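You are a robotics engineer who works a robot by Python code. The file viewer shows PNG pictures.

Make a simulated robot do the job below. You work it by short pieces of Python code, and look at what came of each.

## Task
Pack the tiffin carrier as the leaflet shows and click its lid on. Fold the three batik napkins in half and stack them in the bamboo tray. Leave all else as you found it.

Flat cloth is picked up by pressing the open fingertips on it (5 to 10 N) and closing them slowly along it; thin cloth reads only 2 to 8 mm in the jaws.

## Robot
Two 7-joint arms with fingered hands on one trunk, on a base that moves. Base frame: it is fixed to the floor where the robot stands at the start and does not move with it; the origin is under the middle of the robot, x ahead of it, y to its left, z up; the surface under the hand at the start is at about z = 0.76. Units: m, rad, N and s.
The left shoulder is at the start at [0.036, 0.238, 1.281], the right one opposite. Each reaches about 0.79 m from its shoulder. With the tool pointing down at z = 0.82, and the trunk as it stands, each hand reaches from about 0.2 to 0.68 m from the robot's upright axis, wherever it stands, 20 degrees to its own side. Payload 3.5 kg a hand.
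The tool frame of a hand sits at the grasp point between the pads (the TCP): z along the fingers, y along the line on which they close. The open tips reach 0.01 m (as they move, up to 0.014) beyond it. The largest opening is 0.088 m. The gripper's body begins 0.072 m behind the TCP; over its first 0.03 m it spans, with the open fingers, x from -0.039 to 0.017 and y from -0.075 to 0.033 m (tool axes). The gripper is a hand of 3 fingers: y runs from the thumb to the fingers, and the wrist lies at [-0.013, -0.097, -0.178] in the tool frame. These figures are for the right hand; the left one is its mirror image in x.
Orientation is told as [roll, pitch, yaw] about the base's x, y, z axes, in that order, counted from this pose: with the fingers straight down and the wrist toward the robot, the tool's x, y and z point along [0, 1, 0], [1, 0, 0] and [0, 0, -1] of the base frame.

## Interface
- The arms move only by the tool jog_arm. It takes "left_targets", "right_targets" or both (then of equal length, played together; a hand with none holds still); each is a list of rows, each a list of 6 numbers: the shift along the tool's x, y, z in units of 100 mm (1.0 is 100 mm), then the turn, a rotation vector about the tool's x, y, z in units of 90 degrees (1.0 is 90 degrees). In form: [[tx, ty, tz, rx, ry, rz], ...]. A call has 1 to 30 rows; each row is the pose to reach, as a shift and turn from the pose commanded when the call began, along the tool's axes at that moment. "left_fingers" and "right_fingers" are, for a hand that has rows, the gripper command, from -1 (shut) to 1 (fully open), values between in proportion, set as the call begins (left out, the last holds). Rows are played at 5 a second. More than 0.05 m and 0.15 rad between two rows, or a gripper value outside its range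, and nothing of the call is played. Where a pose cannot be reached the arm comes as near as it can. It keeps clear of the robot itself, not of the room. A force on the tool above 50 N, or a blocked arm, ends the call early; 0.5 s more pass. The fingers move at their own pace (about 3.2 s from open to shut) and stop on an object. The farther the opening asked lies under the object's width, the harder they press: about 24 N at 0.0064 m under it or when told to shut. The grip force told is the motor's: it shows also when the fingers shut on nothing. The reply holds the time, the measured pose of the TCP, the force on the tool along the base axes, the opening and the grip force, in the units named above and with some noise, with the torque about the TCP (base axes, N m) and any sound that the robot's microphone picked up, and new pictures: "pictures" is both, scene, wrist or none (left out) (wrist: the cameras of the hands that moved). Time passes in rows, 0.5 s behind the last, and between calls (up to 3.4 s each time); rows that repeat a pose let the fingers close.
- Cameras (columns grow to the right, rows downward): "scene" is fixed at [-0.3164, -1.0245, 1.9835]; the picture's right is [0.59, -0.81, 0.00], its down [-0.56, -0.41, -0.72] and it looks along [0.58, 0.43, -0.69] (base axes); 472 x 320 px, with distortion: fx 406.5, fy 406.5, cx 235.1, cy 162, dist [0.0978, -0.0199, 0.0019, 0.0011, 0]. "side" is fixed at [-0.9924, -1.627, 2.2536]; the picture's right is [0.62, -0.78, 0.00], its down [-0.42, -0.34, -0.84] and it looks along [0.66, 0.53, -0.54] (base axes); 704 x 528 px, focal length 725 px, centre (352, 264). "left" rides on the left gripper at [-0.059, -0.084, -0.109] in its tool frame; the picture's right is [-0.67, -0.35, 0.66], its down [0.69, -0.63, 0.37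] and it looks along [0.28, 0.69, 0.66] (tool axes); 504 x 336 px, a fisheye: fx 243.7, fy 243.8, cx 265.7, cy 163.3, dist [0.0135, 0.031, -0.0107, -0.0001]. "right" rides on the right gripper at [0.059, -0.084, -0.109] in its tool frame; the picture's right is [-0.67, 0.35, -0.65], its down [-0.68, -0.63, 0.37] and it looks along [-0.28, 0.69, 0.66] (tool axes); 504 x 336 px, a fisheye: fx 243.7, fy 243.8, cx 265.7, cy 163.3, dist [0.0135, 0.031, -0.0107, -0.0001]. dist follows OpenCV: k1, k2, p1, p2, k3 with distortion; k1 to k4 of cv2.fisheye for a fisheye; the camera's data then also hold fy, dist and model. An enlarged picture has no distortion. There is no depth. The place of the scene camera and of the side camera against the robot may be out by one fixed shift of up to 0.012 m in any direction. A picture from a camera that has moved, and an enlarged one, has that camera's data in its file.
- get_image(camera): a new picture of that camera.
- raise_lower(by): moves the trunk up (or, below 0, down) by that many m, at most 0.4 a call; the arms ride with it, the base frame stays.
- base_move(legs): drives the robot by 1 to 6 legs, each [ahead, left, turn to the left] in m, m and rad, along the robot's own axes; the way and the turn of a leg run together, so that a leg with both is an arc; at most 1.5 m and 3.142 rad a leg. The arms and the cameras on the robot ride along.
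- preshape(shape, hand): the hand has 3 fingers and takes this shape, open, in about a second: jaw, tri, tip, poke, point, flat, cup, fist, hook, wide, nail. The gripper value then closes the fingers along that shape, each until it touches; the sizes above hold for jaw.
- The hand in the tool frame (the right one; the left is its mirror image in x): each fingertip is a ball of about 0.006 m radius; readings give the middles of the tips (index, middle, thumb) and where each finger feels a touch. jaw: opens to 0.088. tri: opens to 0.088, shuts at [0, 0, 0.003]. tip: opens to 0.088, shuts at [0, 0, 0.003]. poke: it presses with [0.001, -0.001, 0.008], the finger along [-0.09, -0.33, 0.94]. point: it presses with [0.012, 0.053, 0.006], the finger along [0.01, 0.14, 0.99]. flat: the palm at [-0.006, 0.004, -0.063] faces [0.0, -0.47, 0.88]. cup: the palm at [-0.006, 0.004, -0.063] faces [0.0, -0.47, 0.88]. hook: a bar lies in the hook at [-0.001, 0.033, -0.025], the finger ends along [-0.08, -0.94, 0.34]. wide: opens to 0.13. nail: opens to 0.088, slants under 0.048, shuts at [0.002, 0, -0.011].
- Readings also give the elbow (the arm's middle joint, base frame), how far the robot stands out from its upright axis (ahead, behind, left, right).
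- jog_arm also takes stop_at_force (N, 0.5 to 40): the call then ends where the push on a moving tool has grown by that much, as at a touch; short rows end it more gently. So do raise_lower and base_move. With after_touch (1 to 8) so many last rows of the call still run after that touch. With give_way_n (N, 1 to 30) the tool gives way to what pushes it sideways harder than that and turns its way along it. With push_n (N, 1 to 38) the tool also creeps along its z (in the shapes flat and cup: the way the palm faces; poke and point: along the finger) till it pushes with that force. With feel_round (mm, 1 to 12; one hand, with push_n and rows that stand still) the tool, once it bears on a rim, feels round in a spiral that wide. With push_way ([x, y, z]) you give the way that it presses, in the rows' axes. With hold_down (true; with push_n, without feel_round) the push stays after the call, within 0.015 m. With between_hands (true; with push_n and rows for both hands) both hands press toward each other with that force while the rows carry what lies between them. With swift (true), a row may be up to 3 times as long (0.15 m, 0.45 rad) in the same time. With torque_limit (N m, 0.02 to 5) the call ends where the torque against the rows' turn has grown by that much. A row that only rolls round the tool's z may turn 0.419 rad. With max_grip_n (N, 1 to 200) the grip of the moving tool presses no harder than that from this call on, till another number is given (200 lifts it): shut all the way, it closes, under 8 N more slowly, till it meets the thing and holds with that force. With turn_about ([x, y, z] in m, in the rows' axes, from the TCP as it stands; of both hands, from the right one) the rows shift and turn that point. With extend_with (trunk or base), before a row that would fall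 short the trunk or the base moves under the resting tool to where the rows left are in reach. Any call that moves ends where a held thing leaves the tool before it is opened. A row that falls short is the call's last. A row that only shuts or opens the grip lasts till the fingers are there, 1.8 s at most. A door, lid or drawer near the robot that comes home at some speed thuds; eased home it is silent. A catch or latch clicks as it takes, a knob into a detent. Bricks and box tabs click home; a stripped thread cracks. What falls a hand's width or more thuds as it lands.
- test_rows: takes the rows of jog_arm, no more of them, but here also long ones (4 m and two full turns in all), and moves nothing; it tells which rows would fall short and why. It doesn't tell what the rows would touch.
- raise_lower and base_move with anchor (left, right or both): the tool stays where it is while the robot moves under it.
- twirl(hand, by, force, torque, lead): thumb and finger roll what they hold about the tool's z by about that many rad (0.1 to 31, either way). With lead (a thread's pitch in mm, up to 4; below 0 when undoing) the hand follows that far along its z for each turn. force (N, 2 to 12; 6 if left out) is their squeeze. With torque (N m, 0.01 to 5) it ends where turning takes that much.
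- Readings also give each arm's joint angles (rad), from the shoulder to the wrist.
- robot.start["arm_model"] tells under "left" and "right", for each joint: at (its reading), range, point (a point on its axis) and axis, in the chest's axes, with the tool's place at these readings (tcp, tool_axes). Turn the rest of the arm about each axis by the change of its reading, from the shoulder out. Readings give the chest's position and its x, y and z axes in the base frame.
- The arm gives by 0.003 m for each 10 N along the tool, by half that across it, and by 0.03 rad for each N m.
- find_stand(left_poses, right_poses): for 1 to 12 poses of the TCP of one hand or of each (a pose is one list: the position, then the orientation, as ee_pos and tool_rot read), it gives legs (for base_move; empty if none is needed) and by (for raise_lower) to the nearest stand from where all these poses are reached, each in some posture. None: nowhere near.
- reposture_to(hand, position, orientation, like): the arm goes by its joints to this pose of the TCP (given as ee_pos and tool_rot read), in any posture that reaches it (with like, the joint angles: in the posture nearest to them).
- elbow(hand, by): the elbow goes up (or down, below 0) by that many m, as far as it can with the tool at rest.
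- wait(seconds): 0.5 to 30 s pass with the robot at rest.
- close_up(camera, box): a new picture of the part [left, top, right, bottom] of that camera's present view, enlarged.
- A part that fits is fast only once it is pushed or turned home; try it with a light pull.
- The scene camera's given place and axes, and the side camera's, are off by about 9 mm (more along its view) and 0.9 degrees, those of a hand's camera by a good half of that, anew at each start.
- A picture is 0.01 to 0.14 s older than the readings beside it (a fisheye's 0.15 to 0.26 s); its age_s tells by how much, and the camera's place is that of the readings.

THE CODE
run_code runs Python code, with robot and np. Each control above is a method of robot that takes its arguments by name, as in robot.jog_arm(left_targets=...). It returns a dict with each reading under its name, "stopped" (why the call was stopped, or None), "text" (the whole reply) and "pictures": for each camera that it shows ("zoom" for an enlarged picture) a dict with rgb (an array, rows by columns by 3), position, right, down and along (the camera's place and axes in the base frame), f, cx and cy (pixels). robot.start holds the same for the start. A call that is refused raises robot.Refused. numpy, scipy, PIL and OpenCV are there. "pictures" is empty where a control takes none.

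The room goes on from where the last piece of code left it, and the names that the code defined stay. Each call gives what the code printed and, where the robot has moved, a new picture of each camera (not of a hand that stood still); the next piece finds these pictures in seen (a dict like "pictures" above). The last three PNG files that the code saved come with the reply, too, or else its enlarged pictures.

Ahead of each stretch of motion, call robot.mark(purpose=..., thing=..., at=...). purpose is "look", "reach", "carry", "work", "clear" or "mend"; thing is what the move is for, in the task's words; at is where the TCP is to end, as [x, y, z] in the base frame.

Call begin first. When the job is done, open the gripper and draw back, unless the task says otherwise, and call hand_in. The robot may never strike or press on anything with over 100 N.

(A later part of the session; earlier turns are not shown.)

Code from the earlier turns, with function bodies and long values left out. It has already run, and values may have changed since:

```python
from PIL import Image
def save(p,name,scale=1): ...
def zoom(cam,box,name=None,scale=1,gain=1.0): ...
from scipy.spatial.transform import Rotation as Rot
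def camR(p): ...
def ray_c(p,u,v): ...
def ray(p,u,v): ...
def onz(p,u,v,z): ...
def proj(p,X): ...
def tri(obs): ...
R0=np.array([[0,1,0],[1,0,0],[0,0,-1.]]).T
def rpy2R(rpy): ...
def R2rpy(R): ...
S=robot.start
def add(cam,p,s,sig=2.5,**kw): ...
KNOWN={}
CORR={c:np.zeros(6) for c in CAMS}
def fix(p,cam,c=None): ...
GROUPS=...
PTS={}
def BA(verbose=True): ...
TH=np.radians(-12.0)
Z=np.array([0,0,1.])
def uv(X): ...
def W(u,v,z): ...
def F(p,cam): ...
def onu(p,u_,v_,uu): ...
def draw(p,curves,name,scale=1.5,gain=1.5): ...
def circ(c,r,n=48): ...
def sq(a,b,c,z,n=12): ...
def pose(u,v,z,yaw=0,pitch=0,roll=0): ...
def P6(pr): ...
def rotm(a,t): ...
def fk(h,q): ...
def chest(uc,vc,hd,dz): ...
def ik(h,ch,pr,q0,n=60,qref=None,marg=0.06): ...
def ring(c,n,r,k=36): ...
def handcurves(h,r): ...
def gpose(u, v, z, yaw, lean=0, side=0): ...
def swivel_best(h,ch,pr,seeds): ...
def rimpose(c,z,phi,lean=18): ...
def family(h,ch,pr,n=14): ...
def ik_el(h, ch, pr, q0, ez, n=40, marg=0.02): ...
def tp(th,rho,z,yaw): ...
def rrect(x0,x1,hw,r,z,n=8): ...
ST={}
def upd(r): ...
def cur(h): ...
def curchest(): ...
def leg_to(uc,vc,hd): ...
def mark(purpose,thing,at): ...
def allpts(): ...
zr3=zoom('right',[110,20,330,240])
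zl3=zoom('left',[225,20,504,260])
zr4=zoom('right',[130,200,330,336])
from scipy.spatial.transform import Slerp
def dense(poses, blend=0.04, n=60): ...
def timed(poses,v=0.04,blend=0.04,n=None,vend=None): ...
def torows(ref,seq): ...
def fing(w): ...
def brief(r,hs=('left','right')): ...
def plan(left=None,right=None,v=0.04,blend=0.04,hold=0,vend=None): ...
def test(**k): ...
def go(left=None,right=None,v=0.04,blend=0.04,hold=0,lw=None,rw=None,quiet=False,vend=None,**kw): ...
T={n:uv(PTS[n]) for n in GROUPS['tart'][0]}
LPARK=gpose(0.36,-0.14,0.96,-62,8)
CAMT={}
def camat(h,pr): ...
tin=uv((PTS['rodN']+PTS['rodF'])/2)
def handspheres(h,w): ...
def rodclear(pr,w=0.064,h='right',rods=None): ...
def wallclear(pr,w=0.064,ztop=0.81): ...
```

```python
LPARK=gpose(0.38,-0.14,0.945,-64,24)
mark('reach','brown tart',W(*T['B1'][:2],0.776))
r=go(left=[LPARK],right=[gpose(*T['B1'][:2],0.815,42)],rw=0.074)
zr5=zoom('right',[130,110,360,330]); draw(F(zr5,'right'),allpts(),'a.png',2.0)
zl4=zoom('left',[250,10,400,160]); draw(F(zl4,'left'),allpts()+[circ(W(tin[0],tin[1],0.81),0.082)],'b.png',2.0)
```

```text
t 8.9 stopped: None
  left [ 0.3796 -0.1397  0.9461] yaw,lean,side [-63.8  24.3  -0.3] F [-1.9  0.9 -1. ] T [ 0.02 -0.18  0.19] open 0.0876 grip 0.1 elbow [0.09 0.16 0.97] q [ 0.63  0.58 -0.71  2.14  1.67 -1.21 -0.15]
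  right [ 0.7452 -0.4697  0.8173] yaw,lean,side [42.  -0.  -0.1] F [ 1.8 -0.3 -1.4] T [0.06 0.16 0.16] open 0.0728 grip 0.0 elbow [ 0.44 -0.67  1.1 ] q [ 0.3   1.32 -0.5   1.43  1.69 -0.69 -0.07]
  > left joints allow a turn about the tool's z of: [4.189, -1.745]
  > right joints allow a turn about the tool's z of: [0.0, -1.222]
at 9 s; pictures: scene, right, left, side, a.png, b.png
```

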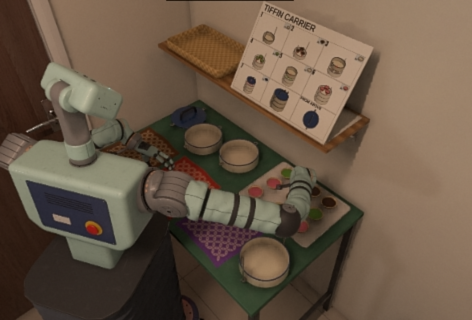

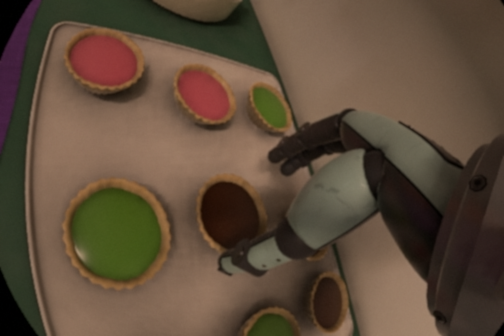

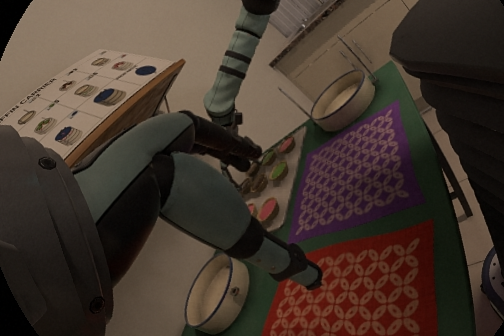

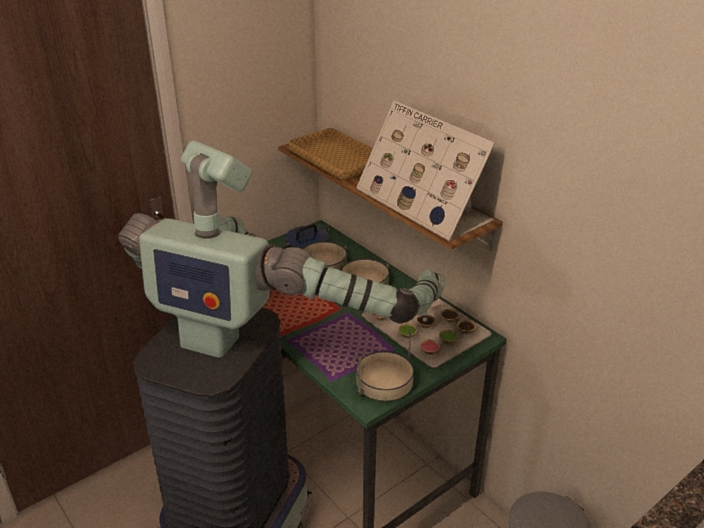

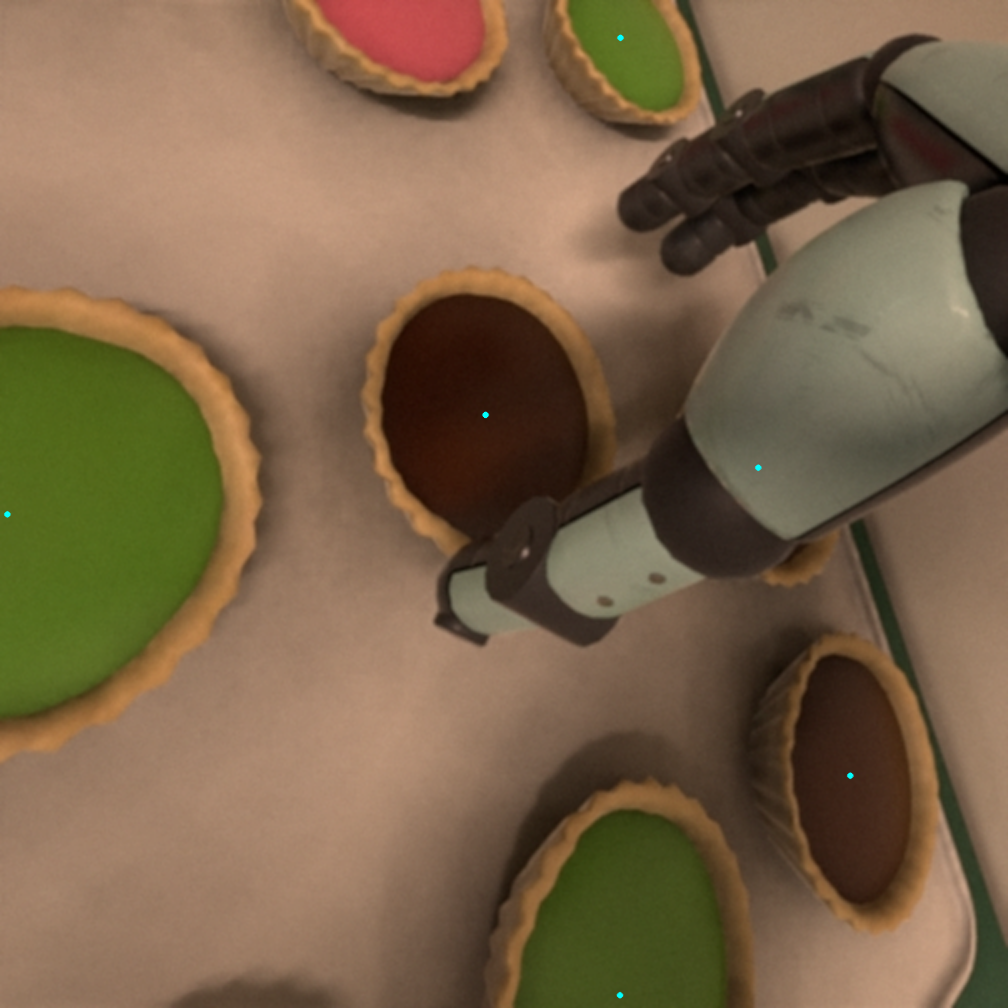

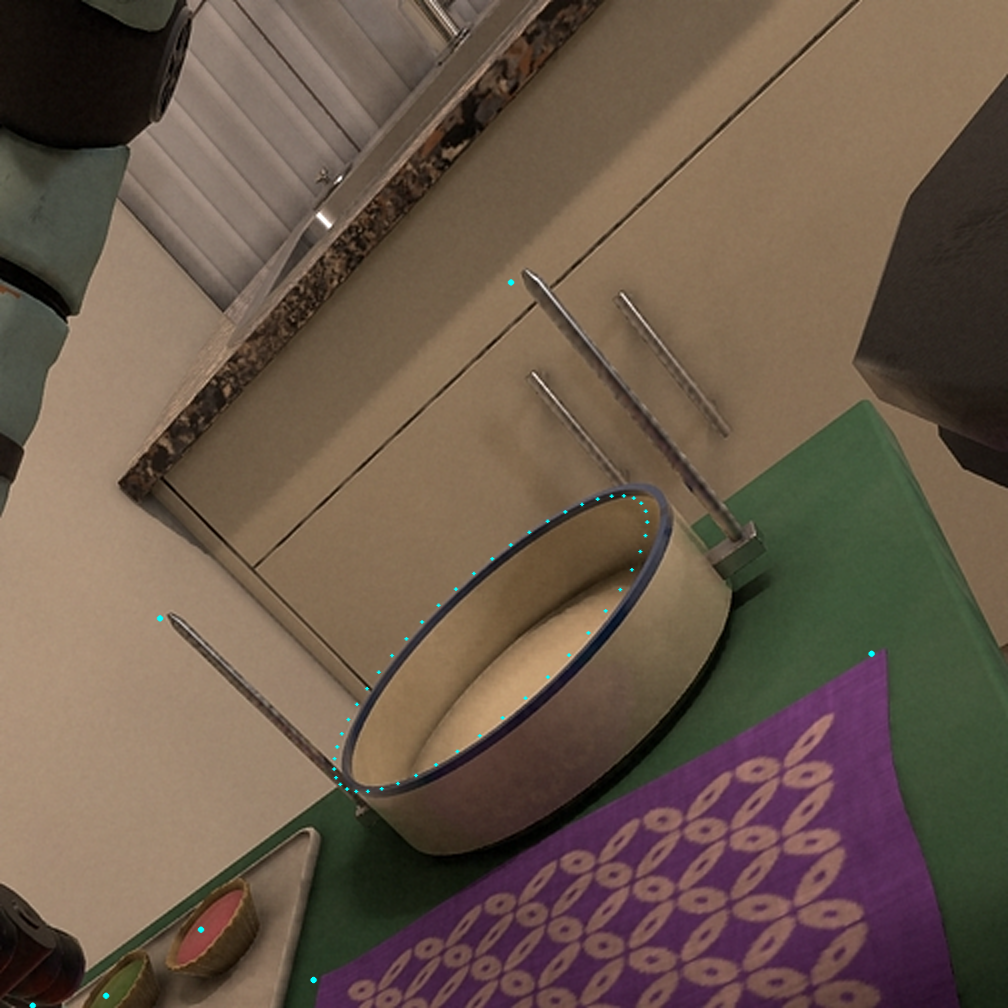

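```python
add('left',zl4,2.0,3,rodN=(526,270),rodF=(169,613),purC=(886,649),purB=(320,974),P3=(212,922))
add('right',zr5,2.0,4,B1=(487,415),B3=(851,777),G1=(622,38))
BA(False); print(uv(PTS['rodN']),uv(PTS['rodF']),uv(PTS['B1']),uv(PTS['tFL']),CORR['left'],CORR['right'])
T={n:uv(PTS[n]) for n in GROUPS['tart'][0]}; tin=uv((PTS['rodN']+PTS['rodF'])/2)
def grip(h,w,n=1,**kw):
    r=upd(robot.jog_arm(**{h+'_targets':[[0]*6]*n,h+'_fingers':fing(w)},**kw)); brief(r,[h]); return r
r=go(right=[gpose(*T['B1'][:2],0.7755,42)],v=0.02)
r=grip('right',0,1,max_grip_n=4)
print(r['right_fingertips'])
z=zoom('right',[130,110,360,330],'a.png',2.0,1.4)
z=zoom('side',[390,285,470,345],'b.png',1.5,1.5)
```

```text
[ 0.364  -0.591   0.9135] [ 0.5574 -0.5915  0.9134] [ 0.7448 -0.4705  0.7808] [0.9005 0.3128 0.7585] [ 0.0046 -0.      0.0018 -0.0006  0.0013  0.0002] [ 0.0042 -0.0047  0.0011 -0.0021  0.0028 -0.002 ]
t 10.0 stopped: None
  right [ 0.7451 -0.4709  0.7748] yaw,lean,side [42. -0.  0.] F [1.5 1.2 0.9] T [-0.15  0.17  0.21] open 0.0728 grip 0.0 elbow [ 0.44 -0.66  1.07] q [ 0.3   1.21 -0.52  1.32  1.67 -0.65 -0.17]
  > right joints allow a turn about the tool's z of: [0.0, -1.047]
t 11.9 stopped: None
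  right [ 0.7452 -0.4709  0.7748] yaw,lean,side [42.  -0.  -0.1] F [1.7 1.1 1.1] T [-0.11  0.21  0.24] open 0.0445 grip 3.9 elbow [ 0.44 -0.66  1.07] q [ 0.3   1.21 -0.52  1.32  1.67 -0.65 -0.17]
  > left_mean force: [-1.7, 1.25, -1.1]
  > right_mean force: [1.64, 0.74, 1.1]
  > right_touch: [[0.0035, 0.0293, -0.009], [-0.0094, 0.0235, 0.0005], [0.0004, -0.0291, -0.0087]]
  > right joints allow a turn about the tool's z of: [0.0, -1.047]
[[0.0046, 0.0286, 0.0023], [-0.009, 0.0276, 0.0025], [0.0, -0.0299, 0.0024]]
at 12 s; pictures: scene, right, side, a.png, b.png
```

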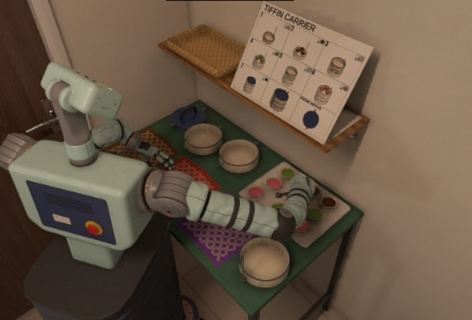

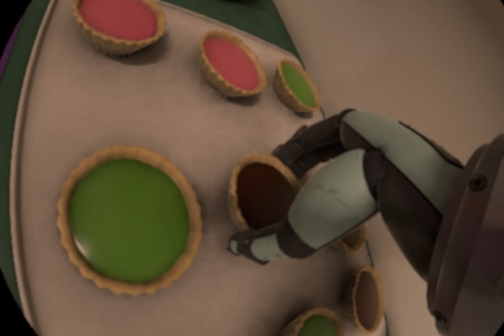

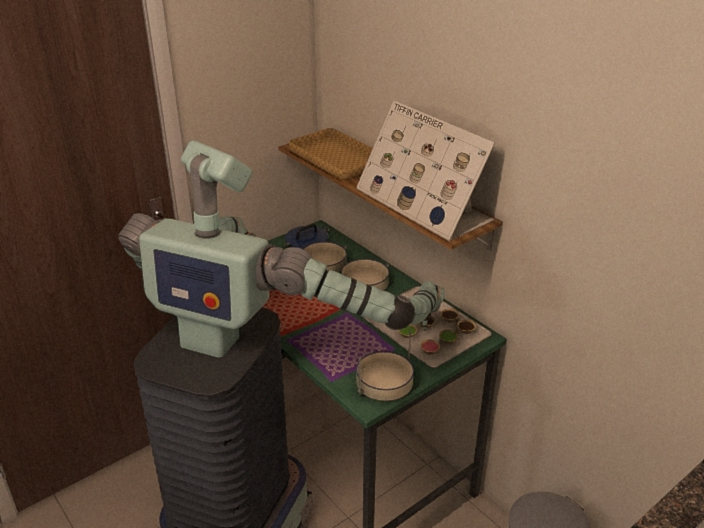

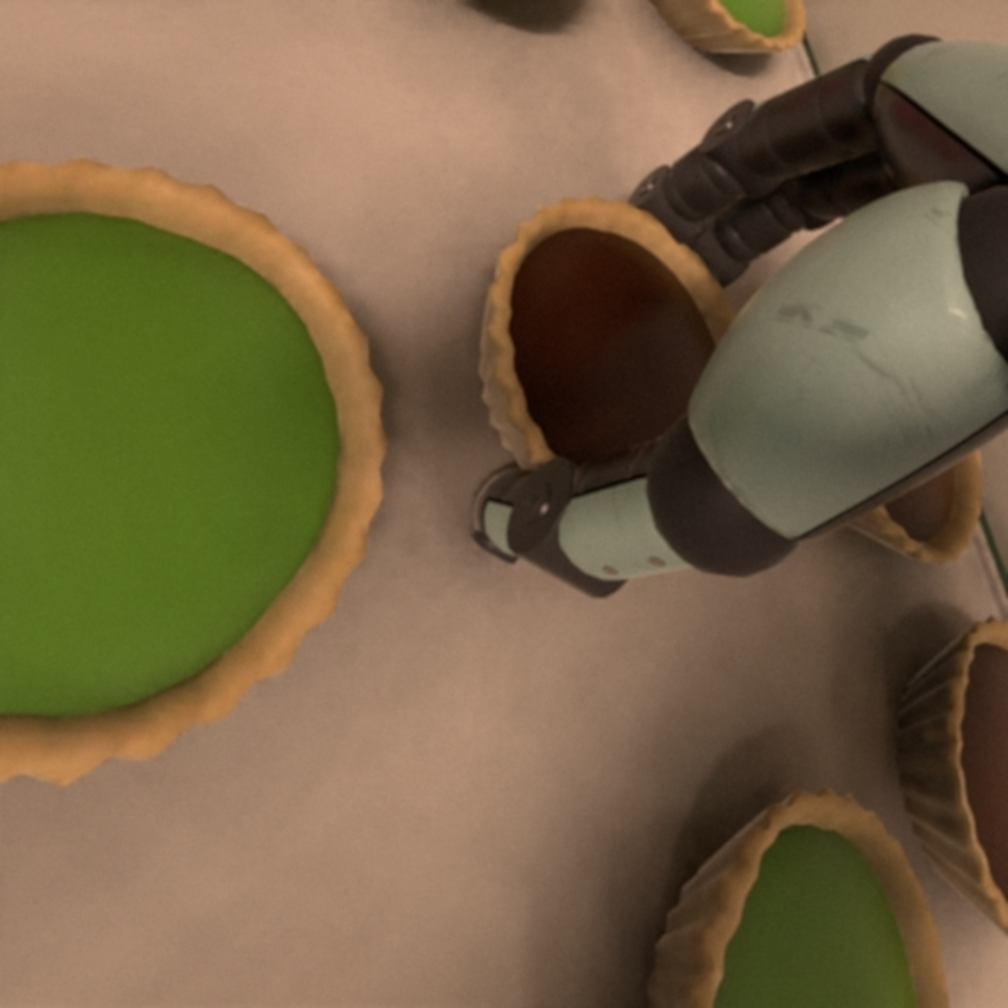

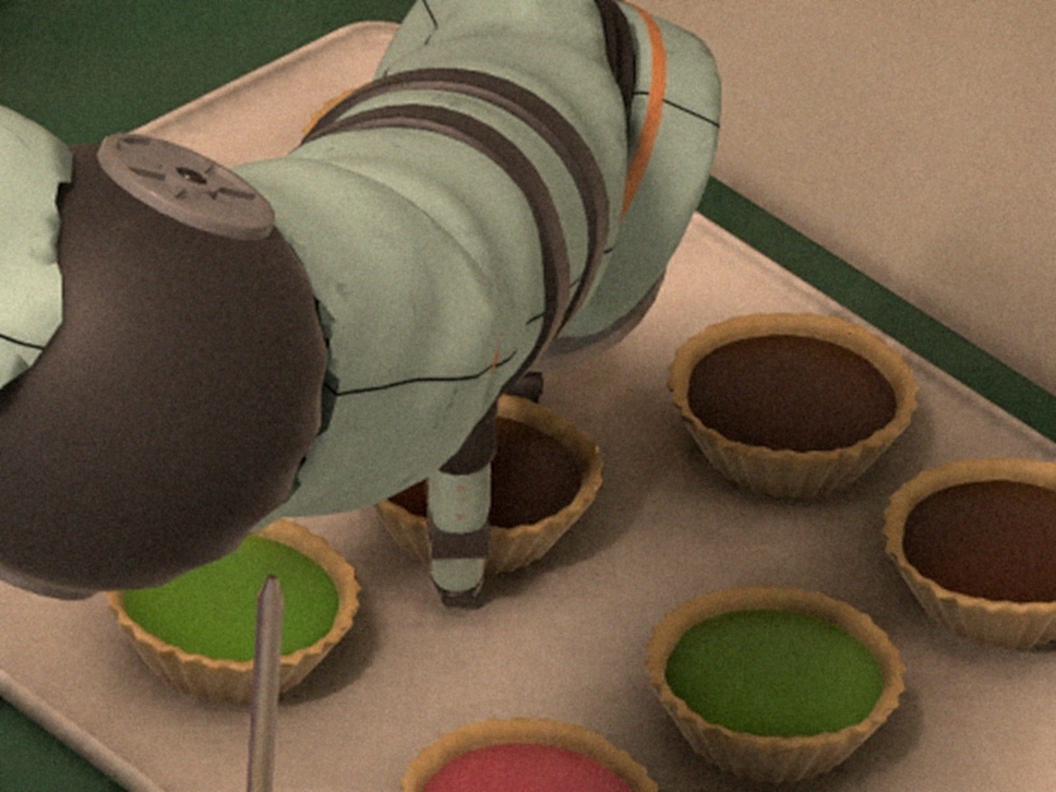

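```python
def stack(ims,name,cols=2):
    h=max(i.shape[0] for i in ims); w=max(i.shape[1] for i in ims); rows=(len(ims)+cols-1)//cols
    o=np.zeros((h*rows,w*cols,3),np.uint8)
    for k,i in enumerate(ims): o[(k//cols)*h:(k//cols)*h+i.shape[0],(k%cols)*w:(k%cols)*w+i.shape[1]]=i
    Image.fromarray(o).save(name)
cs=[circ(W(tin[0],tin[1],z),0.079,60) for z in (0.762,0.768)]+[circ(W(tin[0],tin[1],0.81),0.082,60)]
zs=zoom('side',[345,335,425,405]); draw(F(zs,'side'),cs,'a.png',1.7)
zq=zoom('left',[295,55,390,140]); draw(F(zq,'left'),cs,'b.png',2.0)
def carry1(name,yaw0,th,rho,yaw1,zin,zend):
    t=T[name]; a=np.radians(th); pu,pv=tin[0]+rho*np.cos(a),tin[1]+rho*np.sin(a)
    return [gpose(t[0],t[1],0.83,yaw0),gpose(0.56,-0.505,zin+0.005,(yaw0+2*yaw1)/3),gpose(pu,pv,zin,yaw1),gpose(pu,pv,zend,yaw1)]
wp=carry1('B1',42,195,0.039,86,0.85,0.79)
test(right=wp,blend=[0.03,0.06,0.02])
print(min(rodclear(p,0.045).min() for p in timed([cur('right')]+wp,0.01,[0.03,0.06,0.02])))
```

```text
16 rows; every row is in reach
right fingertips at the last pose, as now bent (base frame): [[0.292, -0.647, 0.786], [0.305, -0.652, 0.786], [0.28, -0.704, 0.786]]
0.026
at 12 s; pictures: scene, side, a.png, b.png
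```

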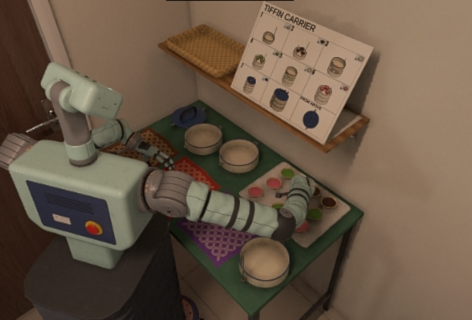

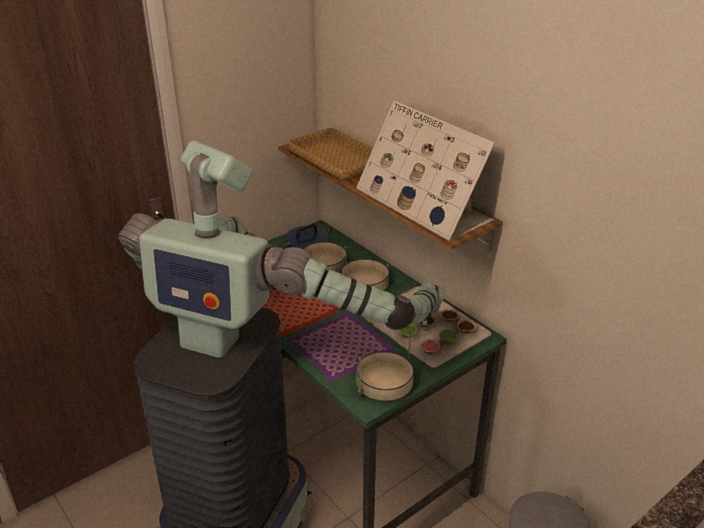

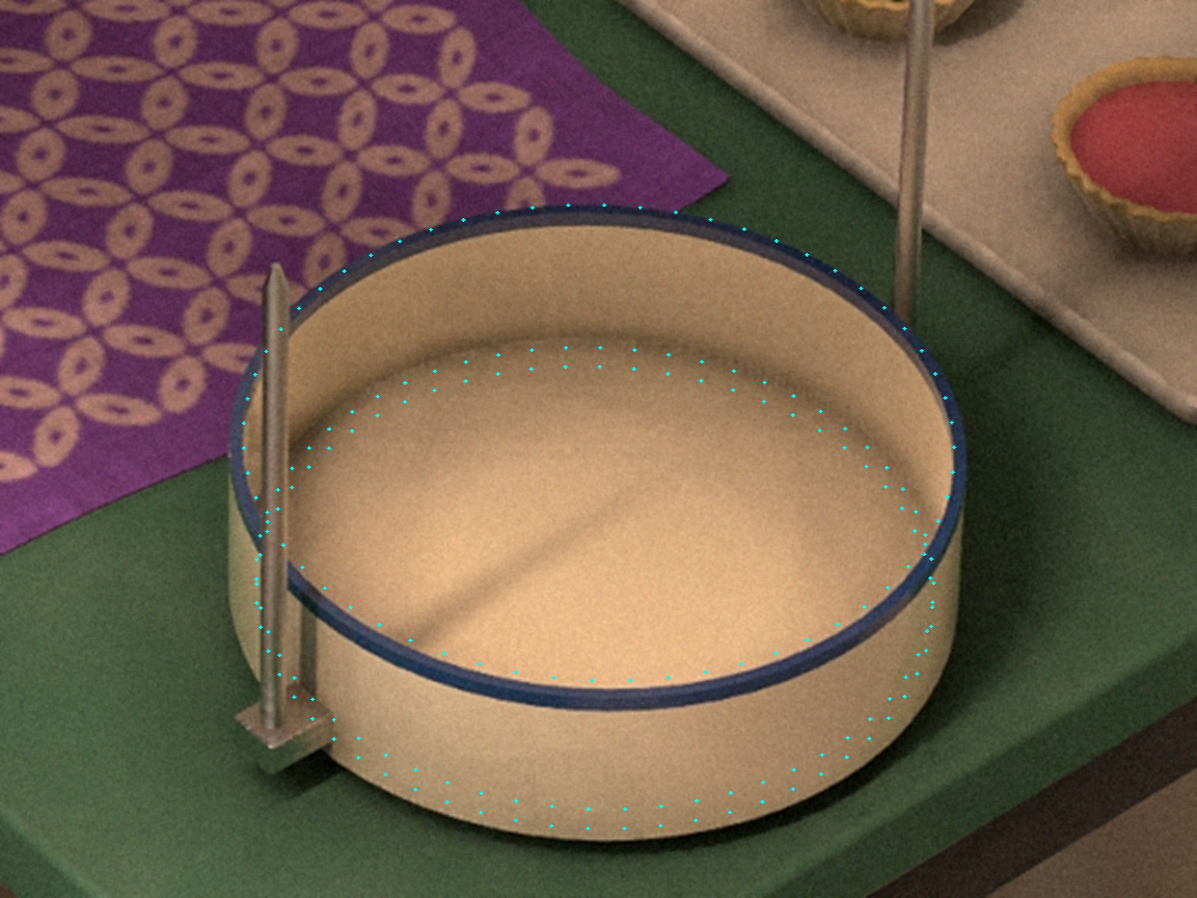

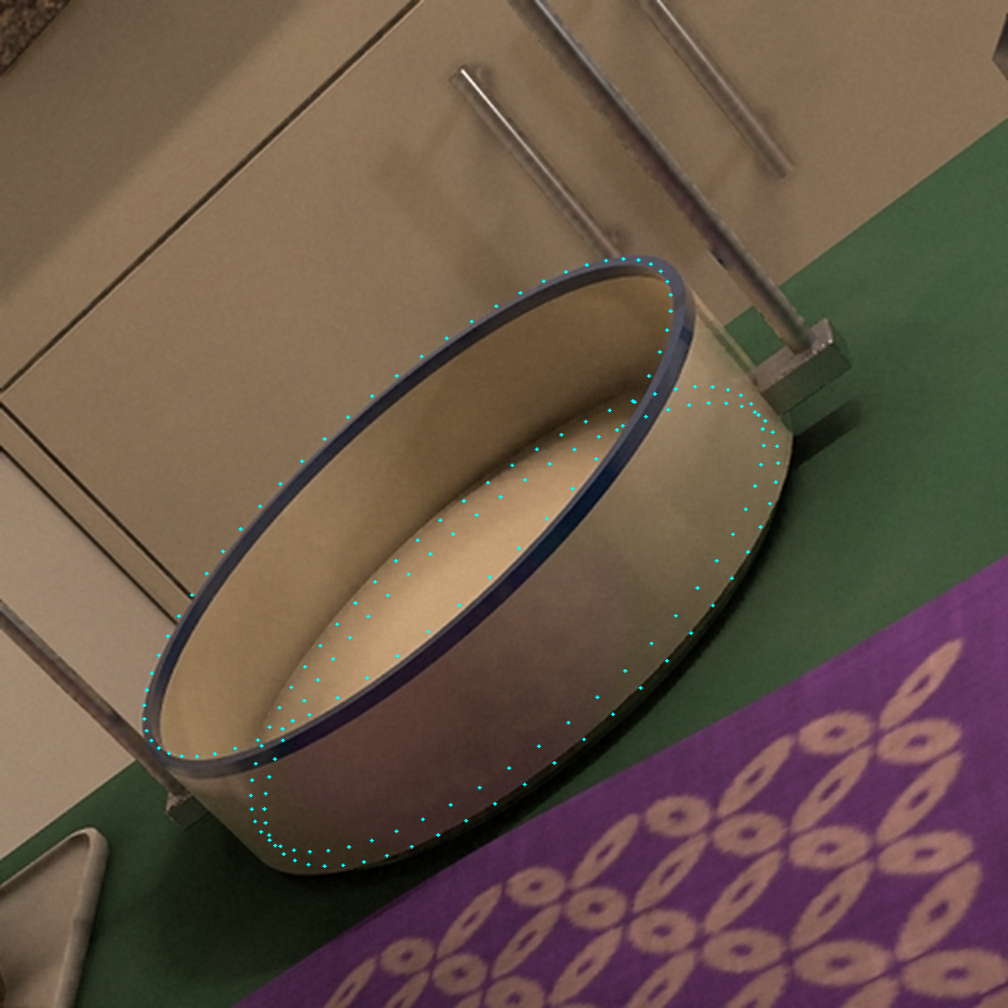

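```python
wp=carry1('B1',42,195,0.039,86,0.85,0.80)
mark('carry','brown tart',wp[-1][0]-[0,0,0.018])
r=go(right=wp,blend=[0.03,0.06,0.02],v=0.035)
cs=[circ(W(tin[0],tin[1],z),0.079,60) for z in (0.769,)]+[circ(W(tin[0],tin[1],0.809),0.082,60)]
zr6=zoom('right',[60,40,380,336]); draw(F(zr6,'right'),cs+allpts(),'a.png',2.0)
zq=zoom('left',[270,20,400,150],'b.png',2.0,1.6)
```

```text
t 15.7 stopped: None
  right [ 0.4228 -0.6006  0.799 ] yaw,lean,side [85.9  0.2  0. ] F [ 0.8 -0.   0.8] T [-0.18  0.16  0.12] open 0.0393 grip 3.9 elbow [ 0.16 -0.74  1.09] q [-0.89  0.84  0.47  1.96  2.13 -1.3  -1.16]
  > right_touch: [[0.0041, 0.0228, -0.0032], [-0.0096, 0.0202, 0.0018], [-0.0008, -0.0266, -0.0092]]
  > right joints allow a turn about the tool's z of: [1.92, -4.014]
at 16 s; pictures: scene, right, side, a.png, b.png
```

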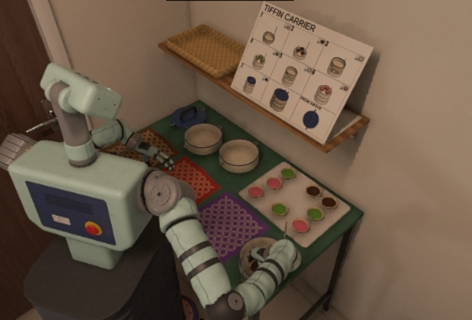

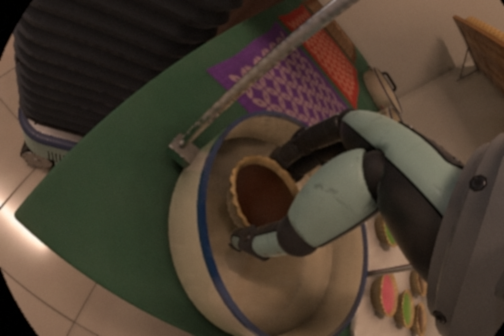

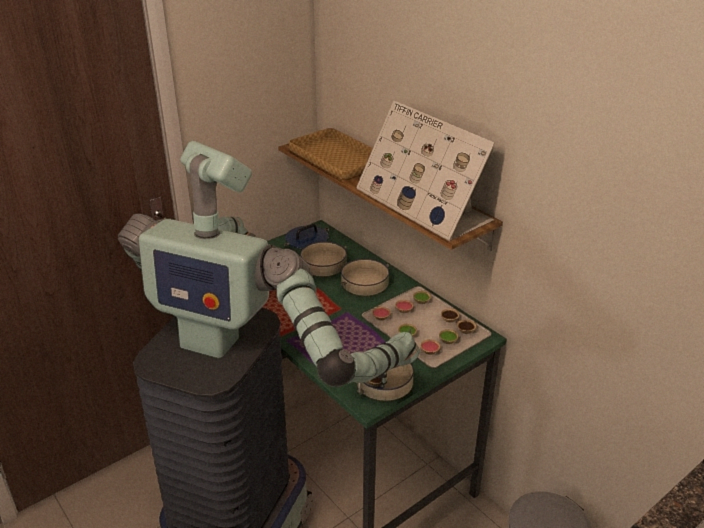

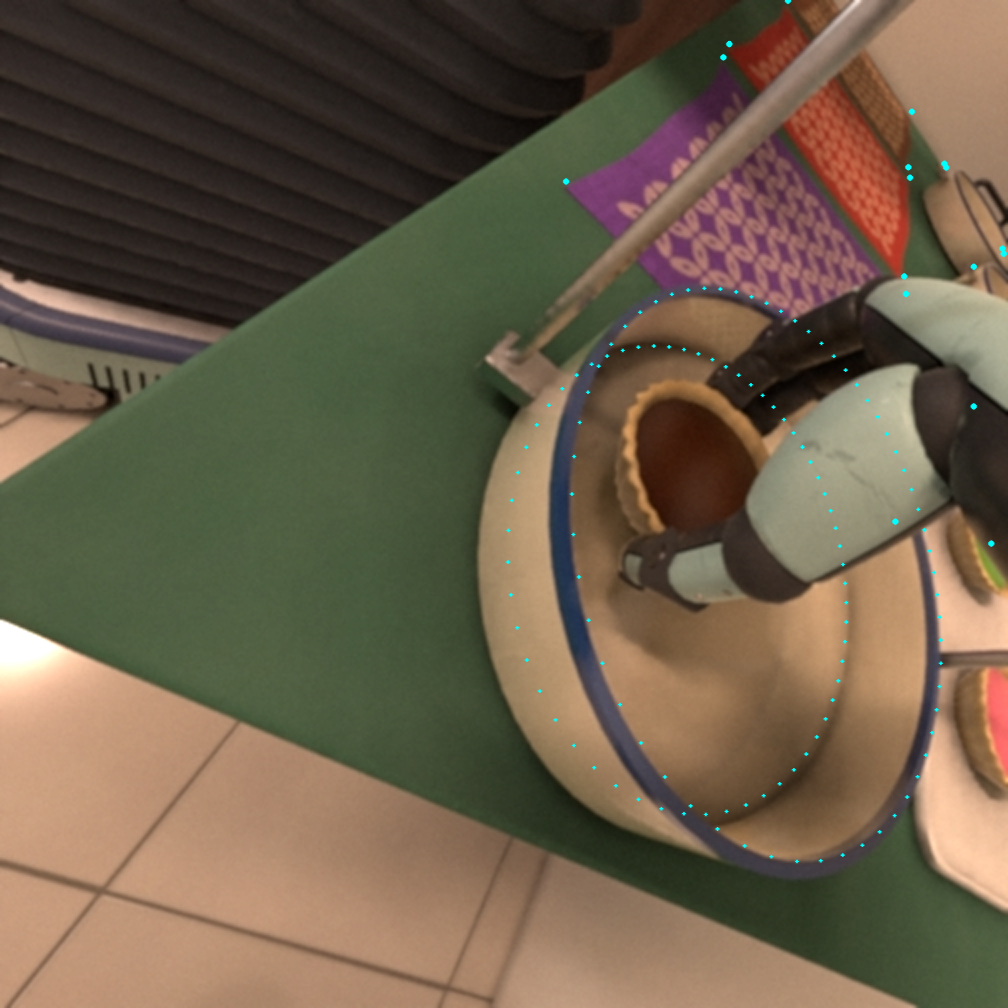

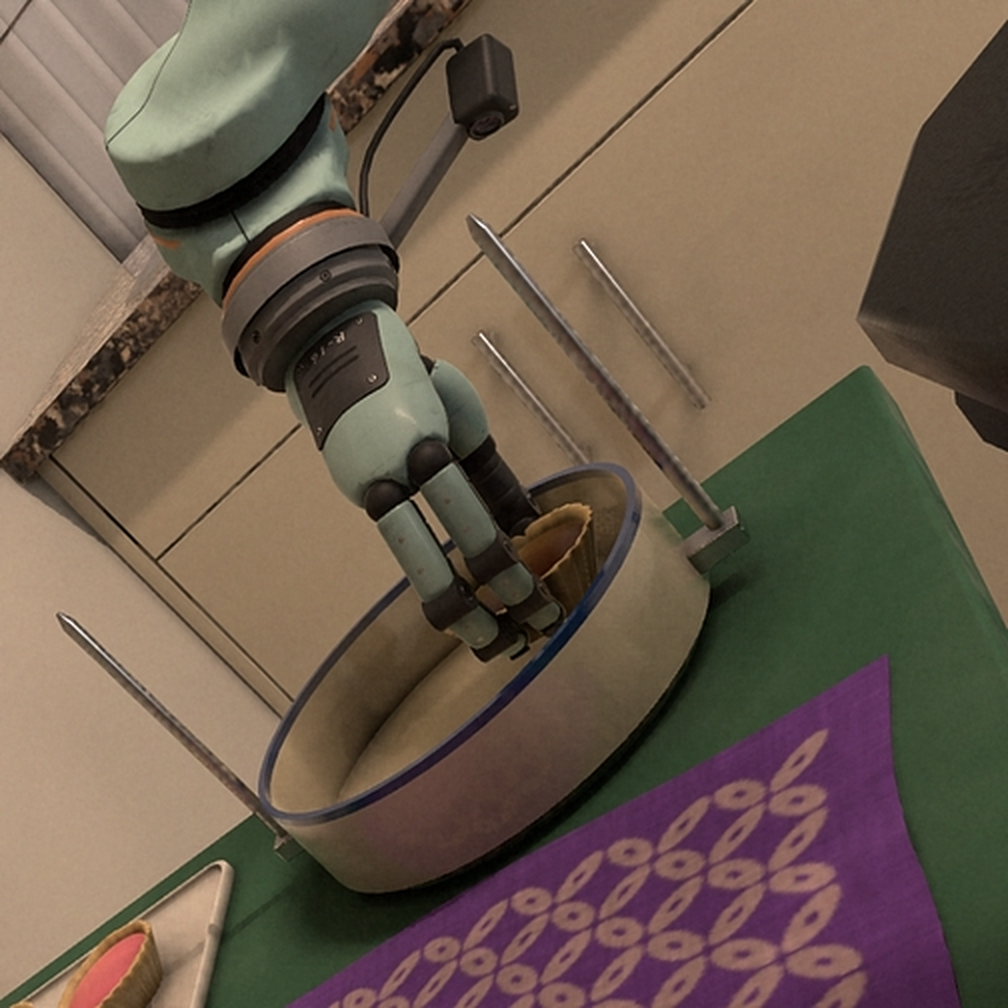

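```python
def place_pose(th,rho,z,yaw): a=np.radians(th); return gpose(tin[0]+rho*np.cos(a),tin[1]+rho*np.sin(a),z,yaw)
r=go(right=[place_pose(195,0.040,0.7805,86)],v=0.012,stop_at_force=6)
mark('clear','brown tart',place_pose(195,0.04,0.85,86)[0])
r=grip('right',0.064,1)
z=zoom('right',[150,90,380,320],'a.png',2.0,1.4)
zq=zoom('left',[290,40,390,140],'b.png',2.0,1.6)
```

```text
t 17.1 stopped: None
  right [ 0.4218 -0.6018  0.7807] yaw,lean,side [85.9  0.2  0. ] F [0.4 0.9 0.6] T [-0.2   0.02  0.12] open 0.0375 grip 4.3 elbow [ 0.17 -0.74  1.08] q [-0.85  0.82  0.43  1.92  2.1  -1.29 -1.19]
  > right_touch: [[0.0044, 0.0248, -0.01], [-0.0081, 0.0191, 0.0012], [-0.0005, -0.026, -0.0092]]
  > right joints allow a turn about the tool's z of: [1.92, -4.014]
t 18.5 stopped: None
  right [ 0.4219 -0.6018  0.7807] yaw,lean,side [85.9  0.2  0. ] F [0.1 0.7 0.9] T [-0.21 -0.03  0.1 ] open 0.0623 grip 0.0 elbow [ 0.17 -0.74  1.08] q [-0.85  0.82  0.43  1.92  2.1  -1.29 -1.19]
  > left_mean force: [-1.01, 1.38, -0.92]
  > right_mean force: [0.41, 0.69, 0.97]
  > right joints allow a turn about the tool's z of: [1.92, -4.014]
at 19 s; pictures: scene, right, side, a.png, b.png
```

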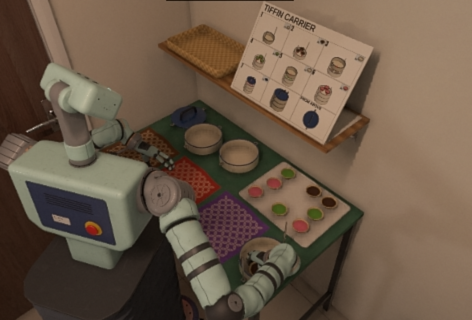

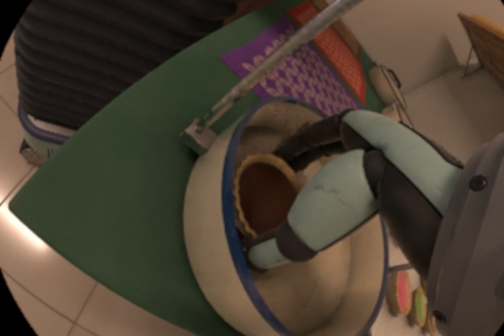

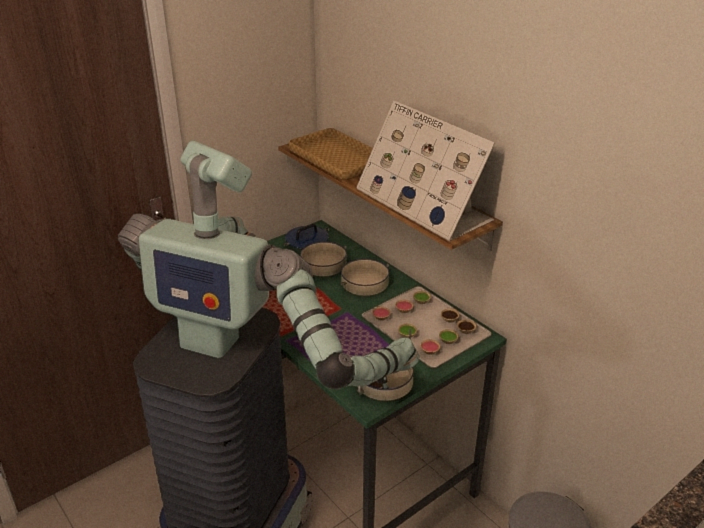

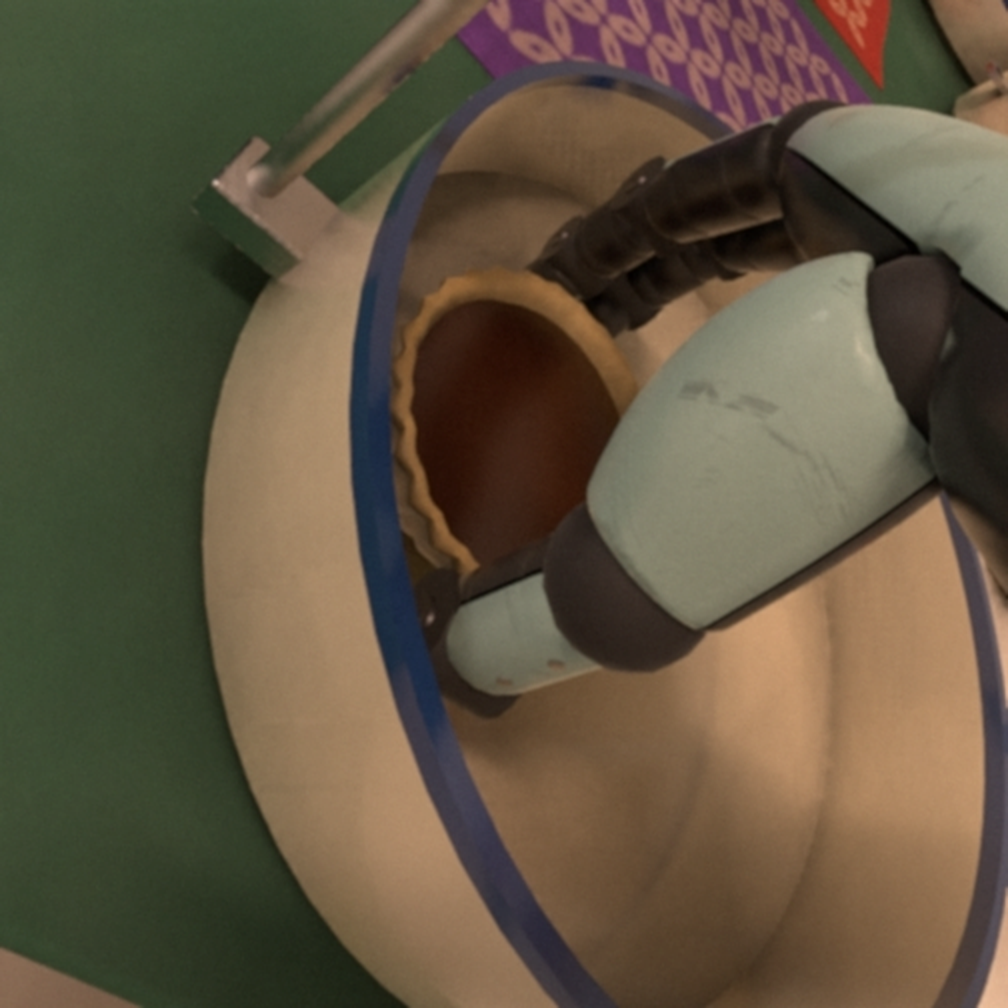

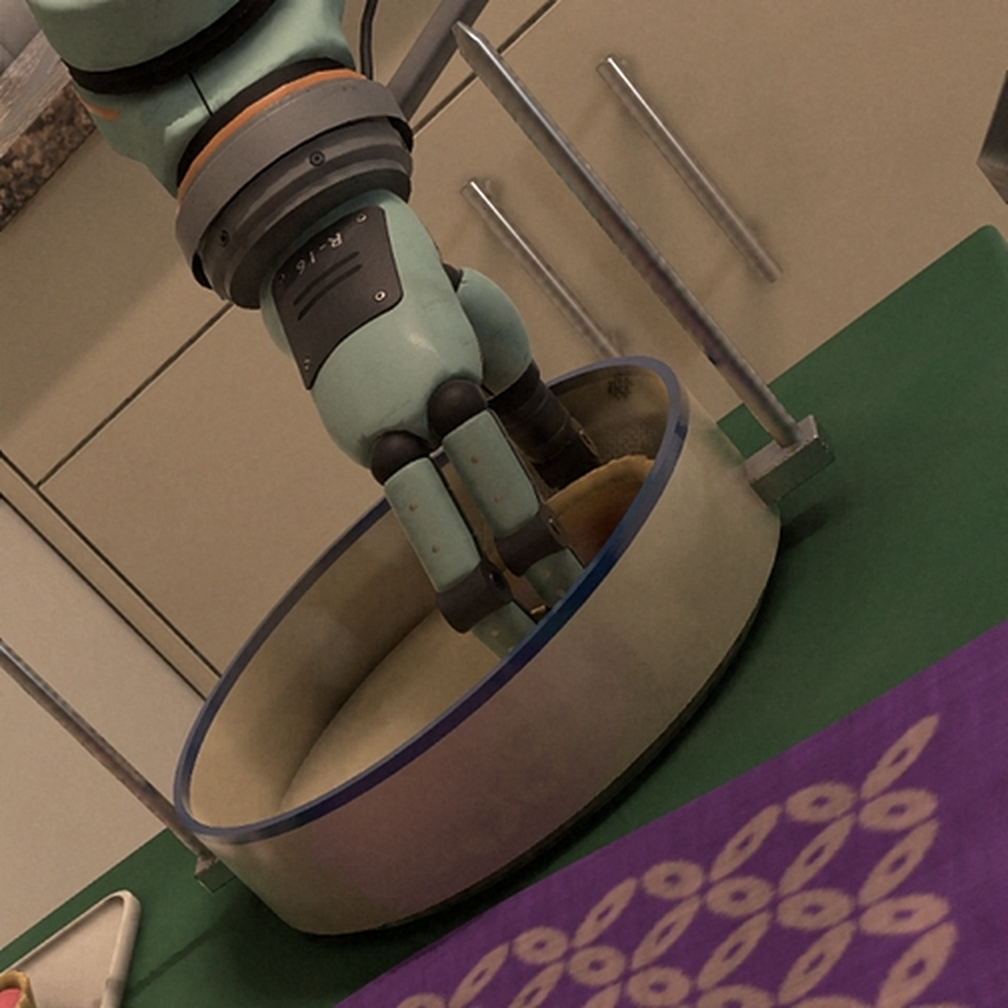

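```python
def yawof(h='right'):
    return Rot.from_matrix(rotm(Z,-TH)@cur(h)[1]@R0.T).as_euler('ZYX',degrees=True)[0]
def lift_out(z,thing):
    p,R=cur('right'); q=p.copy(); q[2]=z; mark('clear',thing,q); return go(right=[(q,R)],v=0.03,vend=0.03,quiet=True)
def reach_wp(name,yaw,zin,via=(0.56,-0.505),lean=0):
    t=T[name]; y0=yawof()
    return [gpose(via[0],via[1],zin,(2*y0+yaw)/3),gpose(t[0],t[1],0.825,yaw,lean),gpose(t[0],t[1],0.7755,yaw,lean)]
def pathclear(wp,w,blend): return min(rodclear(p,w).min() for p in timed([cur('right')]+wp,0.01,blend))
def tested(wp,blend,v=0.04):
    a=plan(right=wp,blend=blend,v=v); t=robot.test_rows(**a)['text']
    if not t.startswith('every row is in reach'): print(t); return False
    return True
def pick(name,yaw,zin,thing,via=(0.56,-0.505),lean=0):
    wp=reach_wp(name,yaw,zin,via,lean); bl=[0.06,0.025]; c=pathclear(wp,0.074,bl); print('rod clearance',c)
    assert c>0.012 and tested(wp,bl)
    mark('reach',thing,wp[-1][0]); r=go(right=wp,blend=bl,rw=0.074,vend=0.005); assert not r['stopped']
    e=np.linalg.norm(cur('right')[0]-wp[-1][0]); print('miss',round(e,4))
    assert e<0.004
    return grip('right',0.038,1,max_grip_n=4)
lift_out(0.845,'brown tart')
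r=pick('B2',15,0.855,'brown tart')
z=zoom('right',[130,110,360,330],'a.png',1.5,1.4)
zs=zoom('side',[345,335,425,405],'b.png',1.3,1.5)
```

```text
rod clearance 0.028
t 23.7 stopped: None
  right [ 0.8291 -0.4989  0.7751] yaw,lean,side [15.3  0.1 -0. ] F [1. 1. 1.] T [-0.15  0.22  0.15] open 0.0729 grip 0.1 elbow [ 0.46 -0.59  1.02] q [ 0.46  0.92 -0.18  0.97  1.18 -0.88  0.25]
  > right joints allow a turn about the tool's z of: [1.571, -0.524]
miss 0.0013
t 24.8 stopped: None
  right [ 0.8291 -0.499   0.7754] yaw,lean,side [15.2  0.2  0. ] F [1. 1. 1.] T [-0.13  0.23  0.15] open 0.0468 grip 3.9 elbow [ 0.46 -0.59  1.02] q [ 0.46  0.92 -0.18  0.97  1.18 -0.88  0.25]
  > left_mean force: [-0.2, 1.89, -1.09]
  > right_mean force: [1.16, 0.77, 1.03]
  > right_touch: [[0.0041, 0.03, -0.0077], -, [0.0011, -0.0277, -0.0095]]
  > right joints allow a turn about the tool's z of: [1.571, -0.524]
at 25 s; pictures: scene, right, side, a.png, b.png
```

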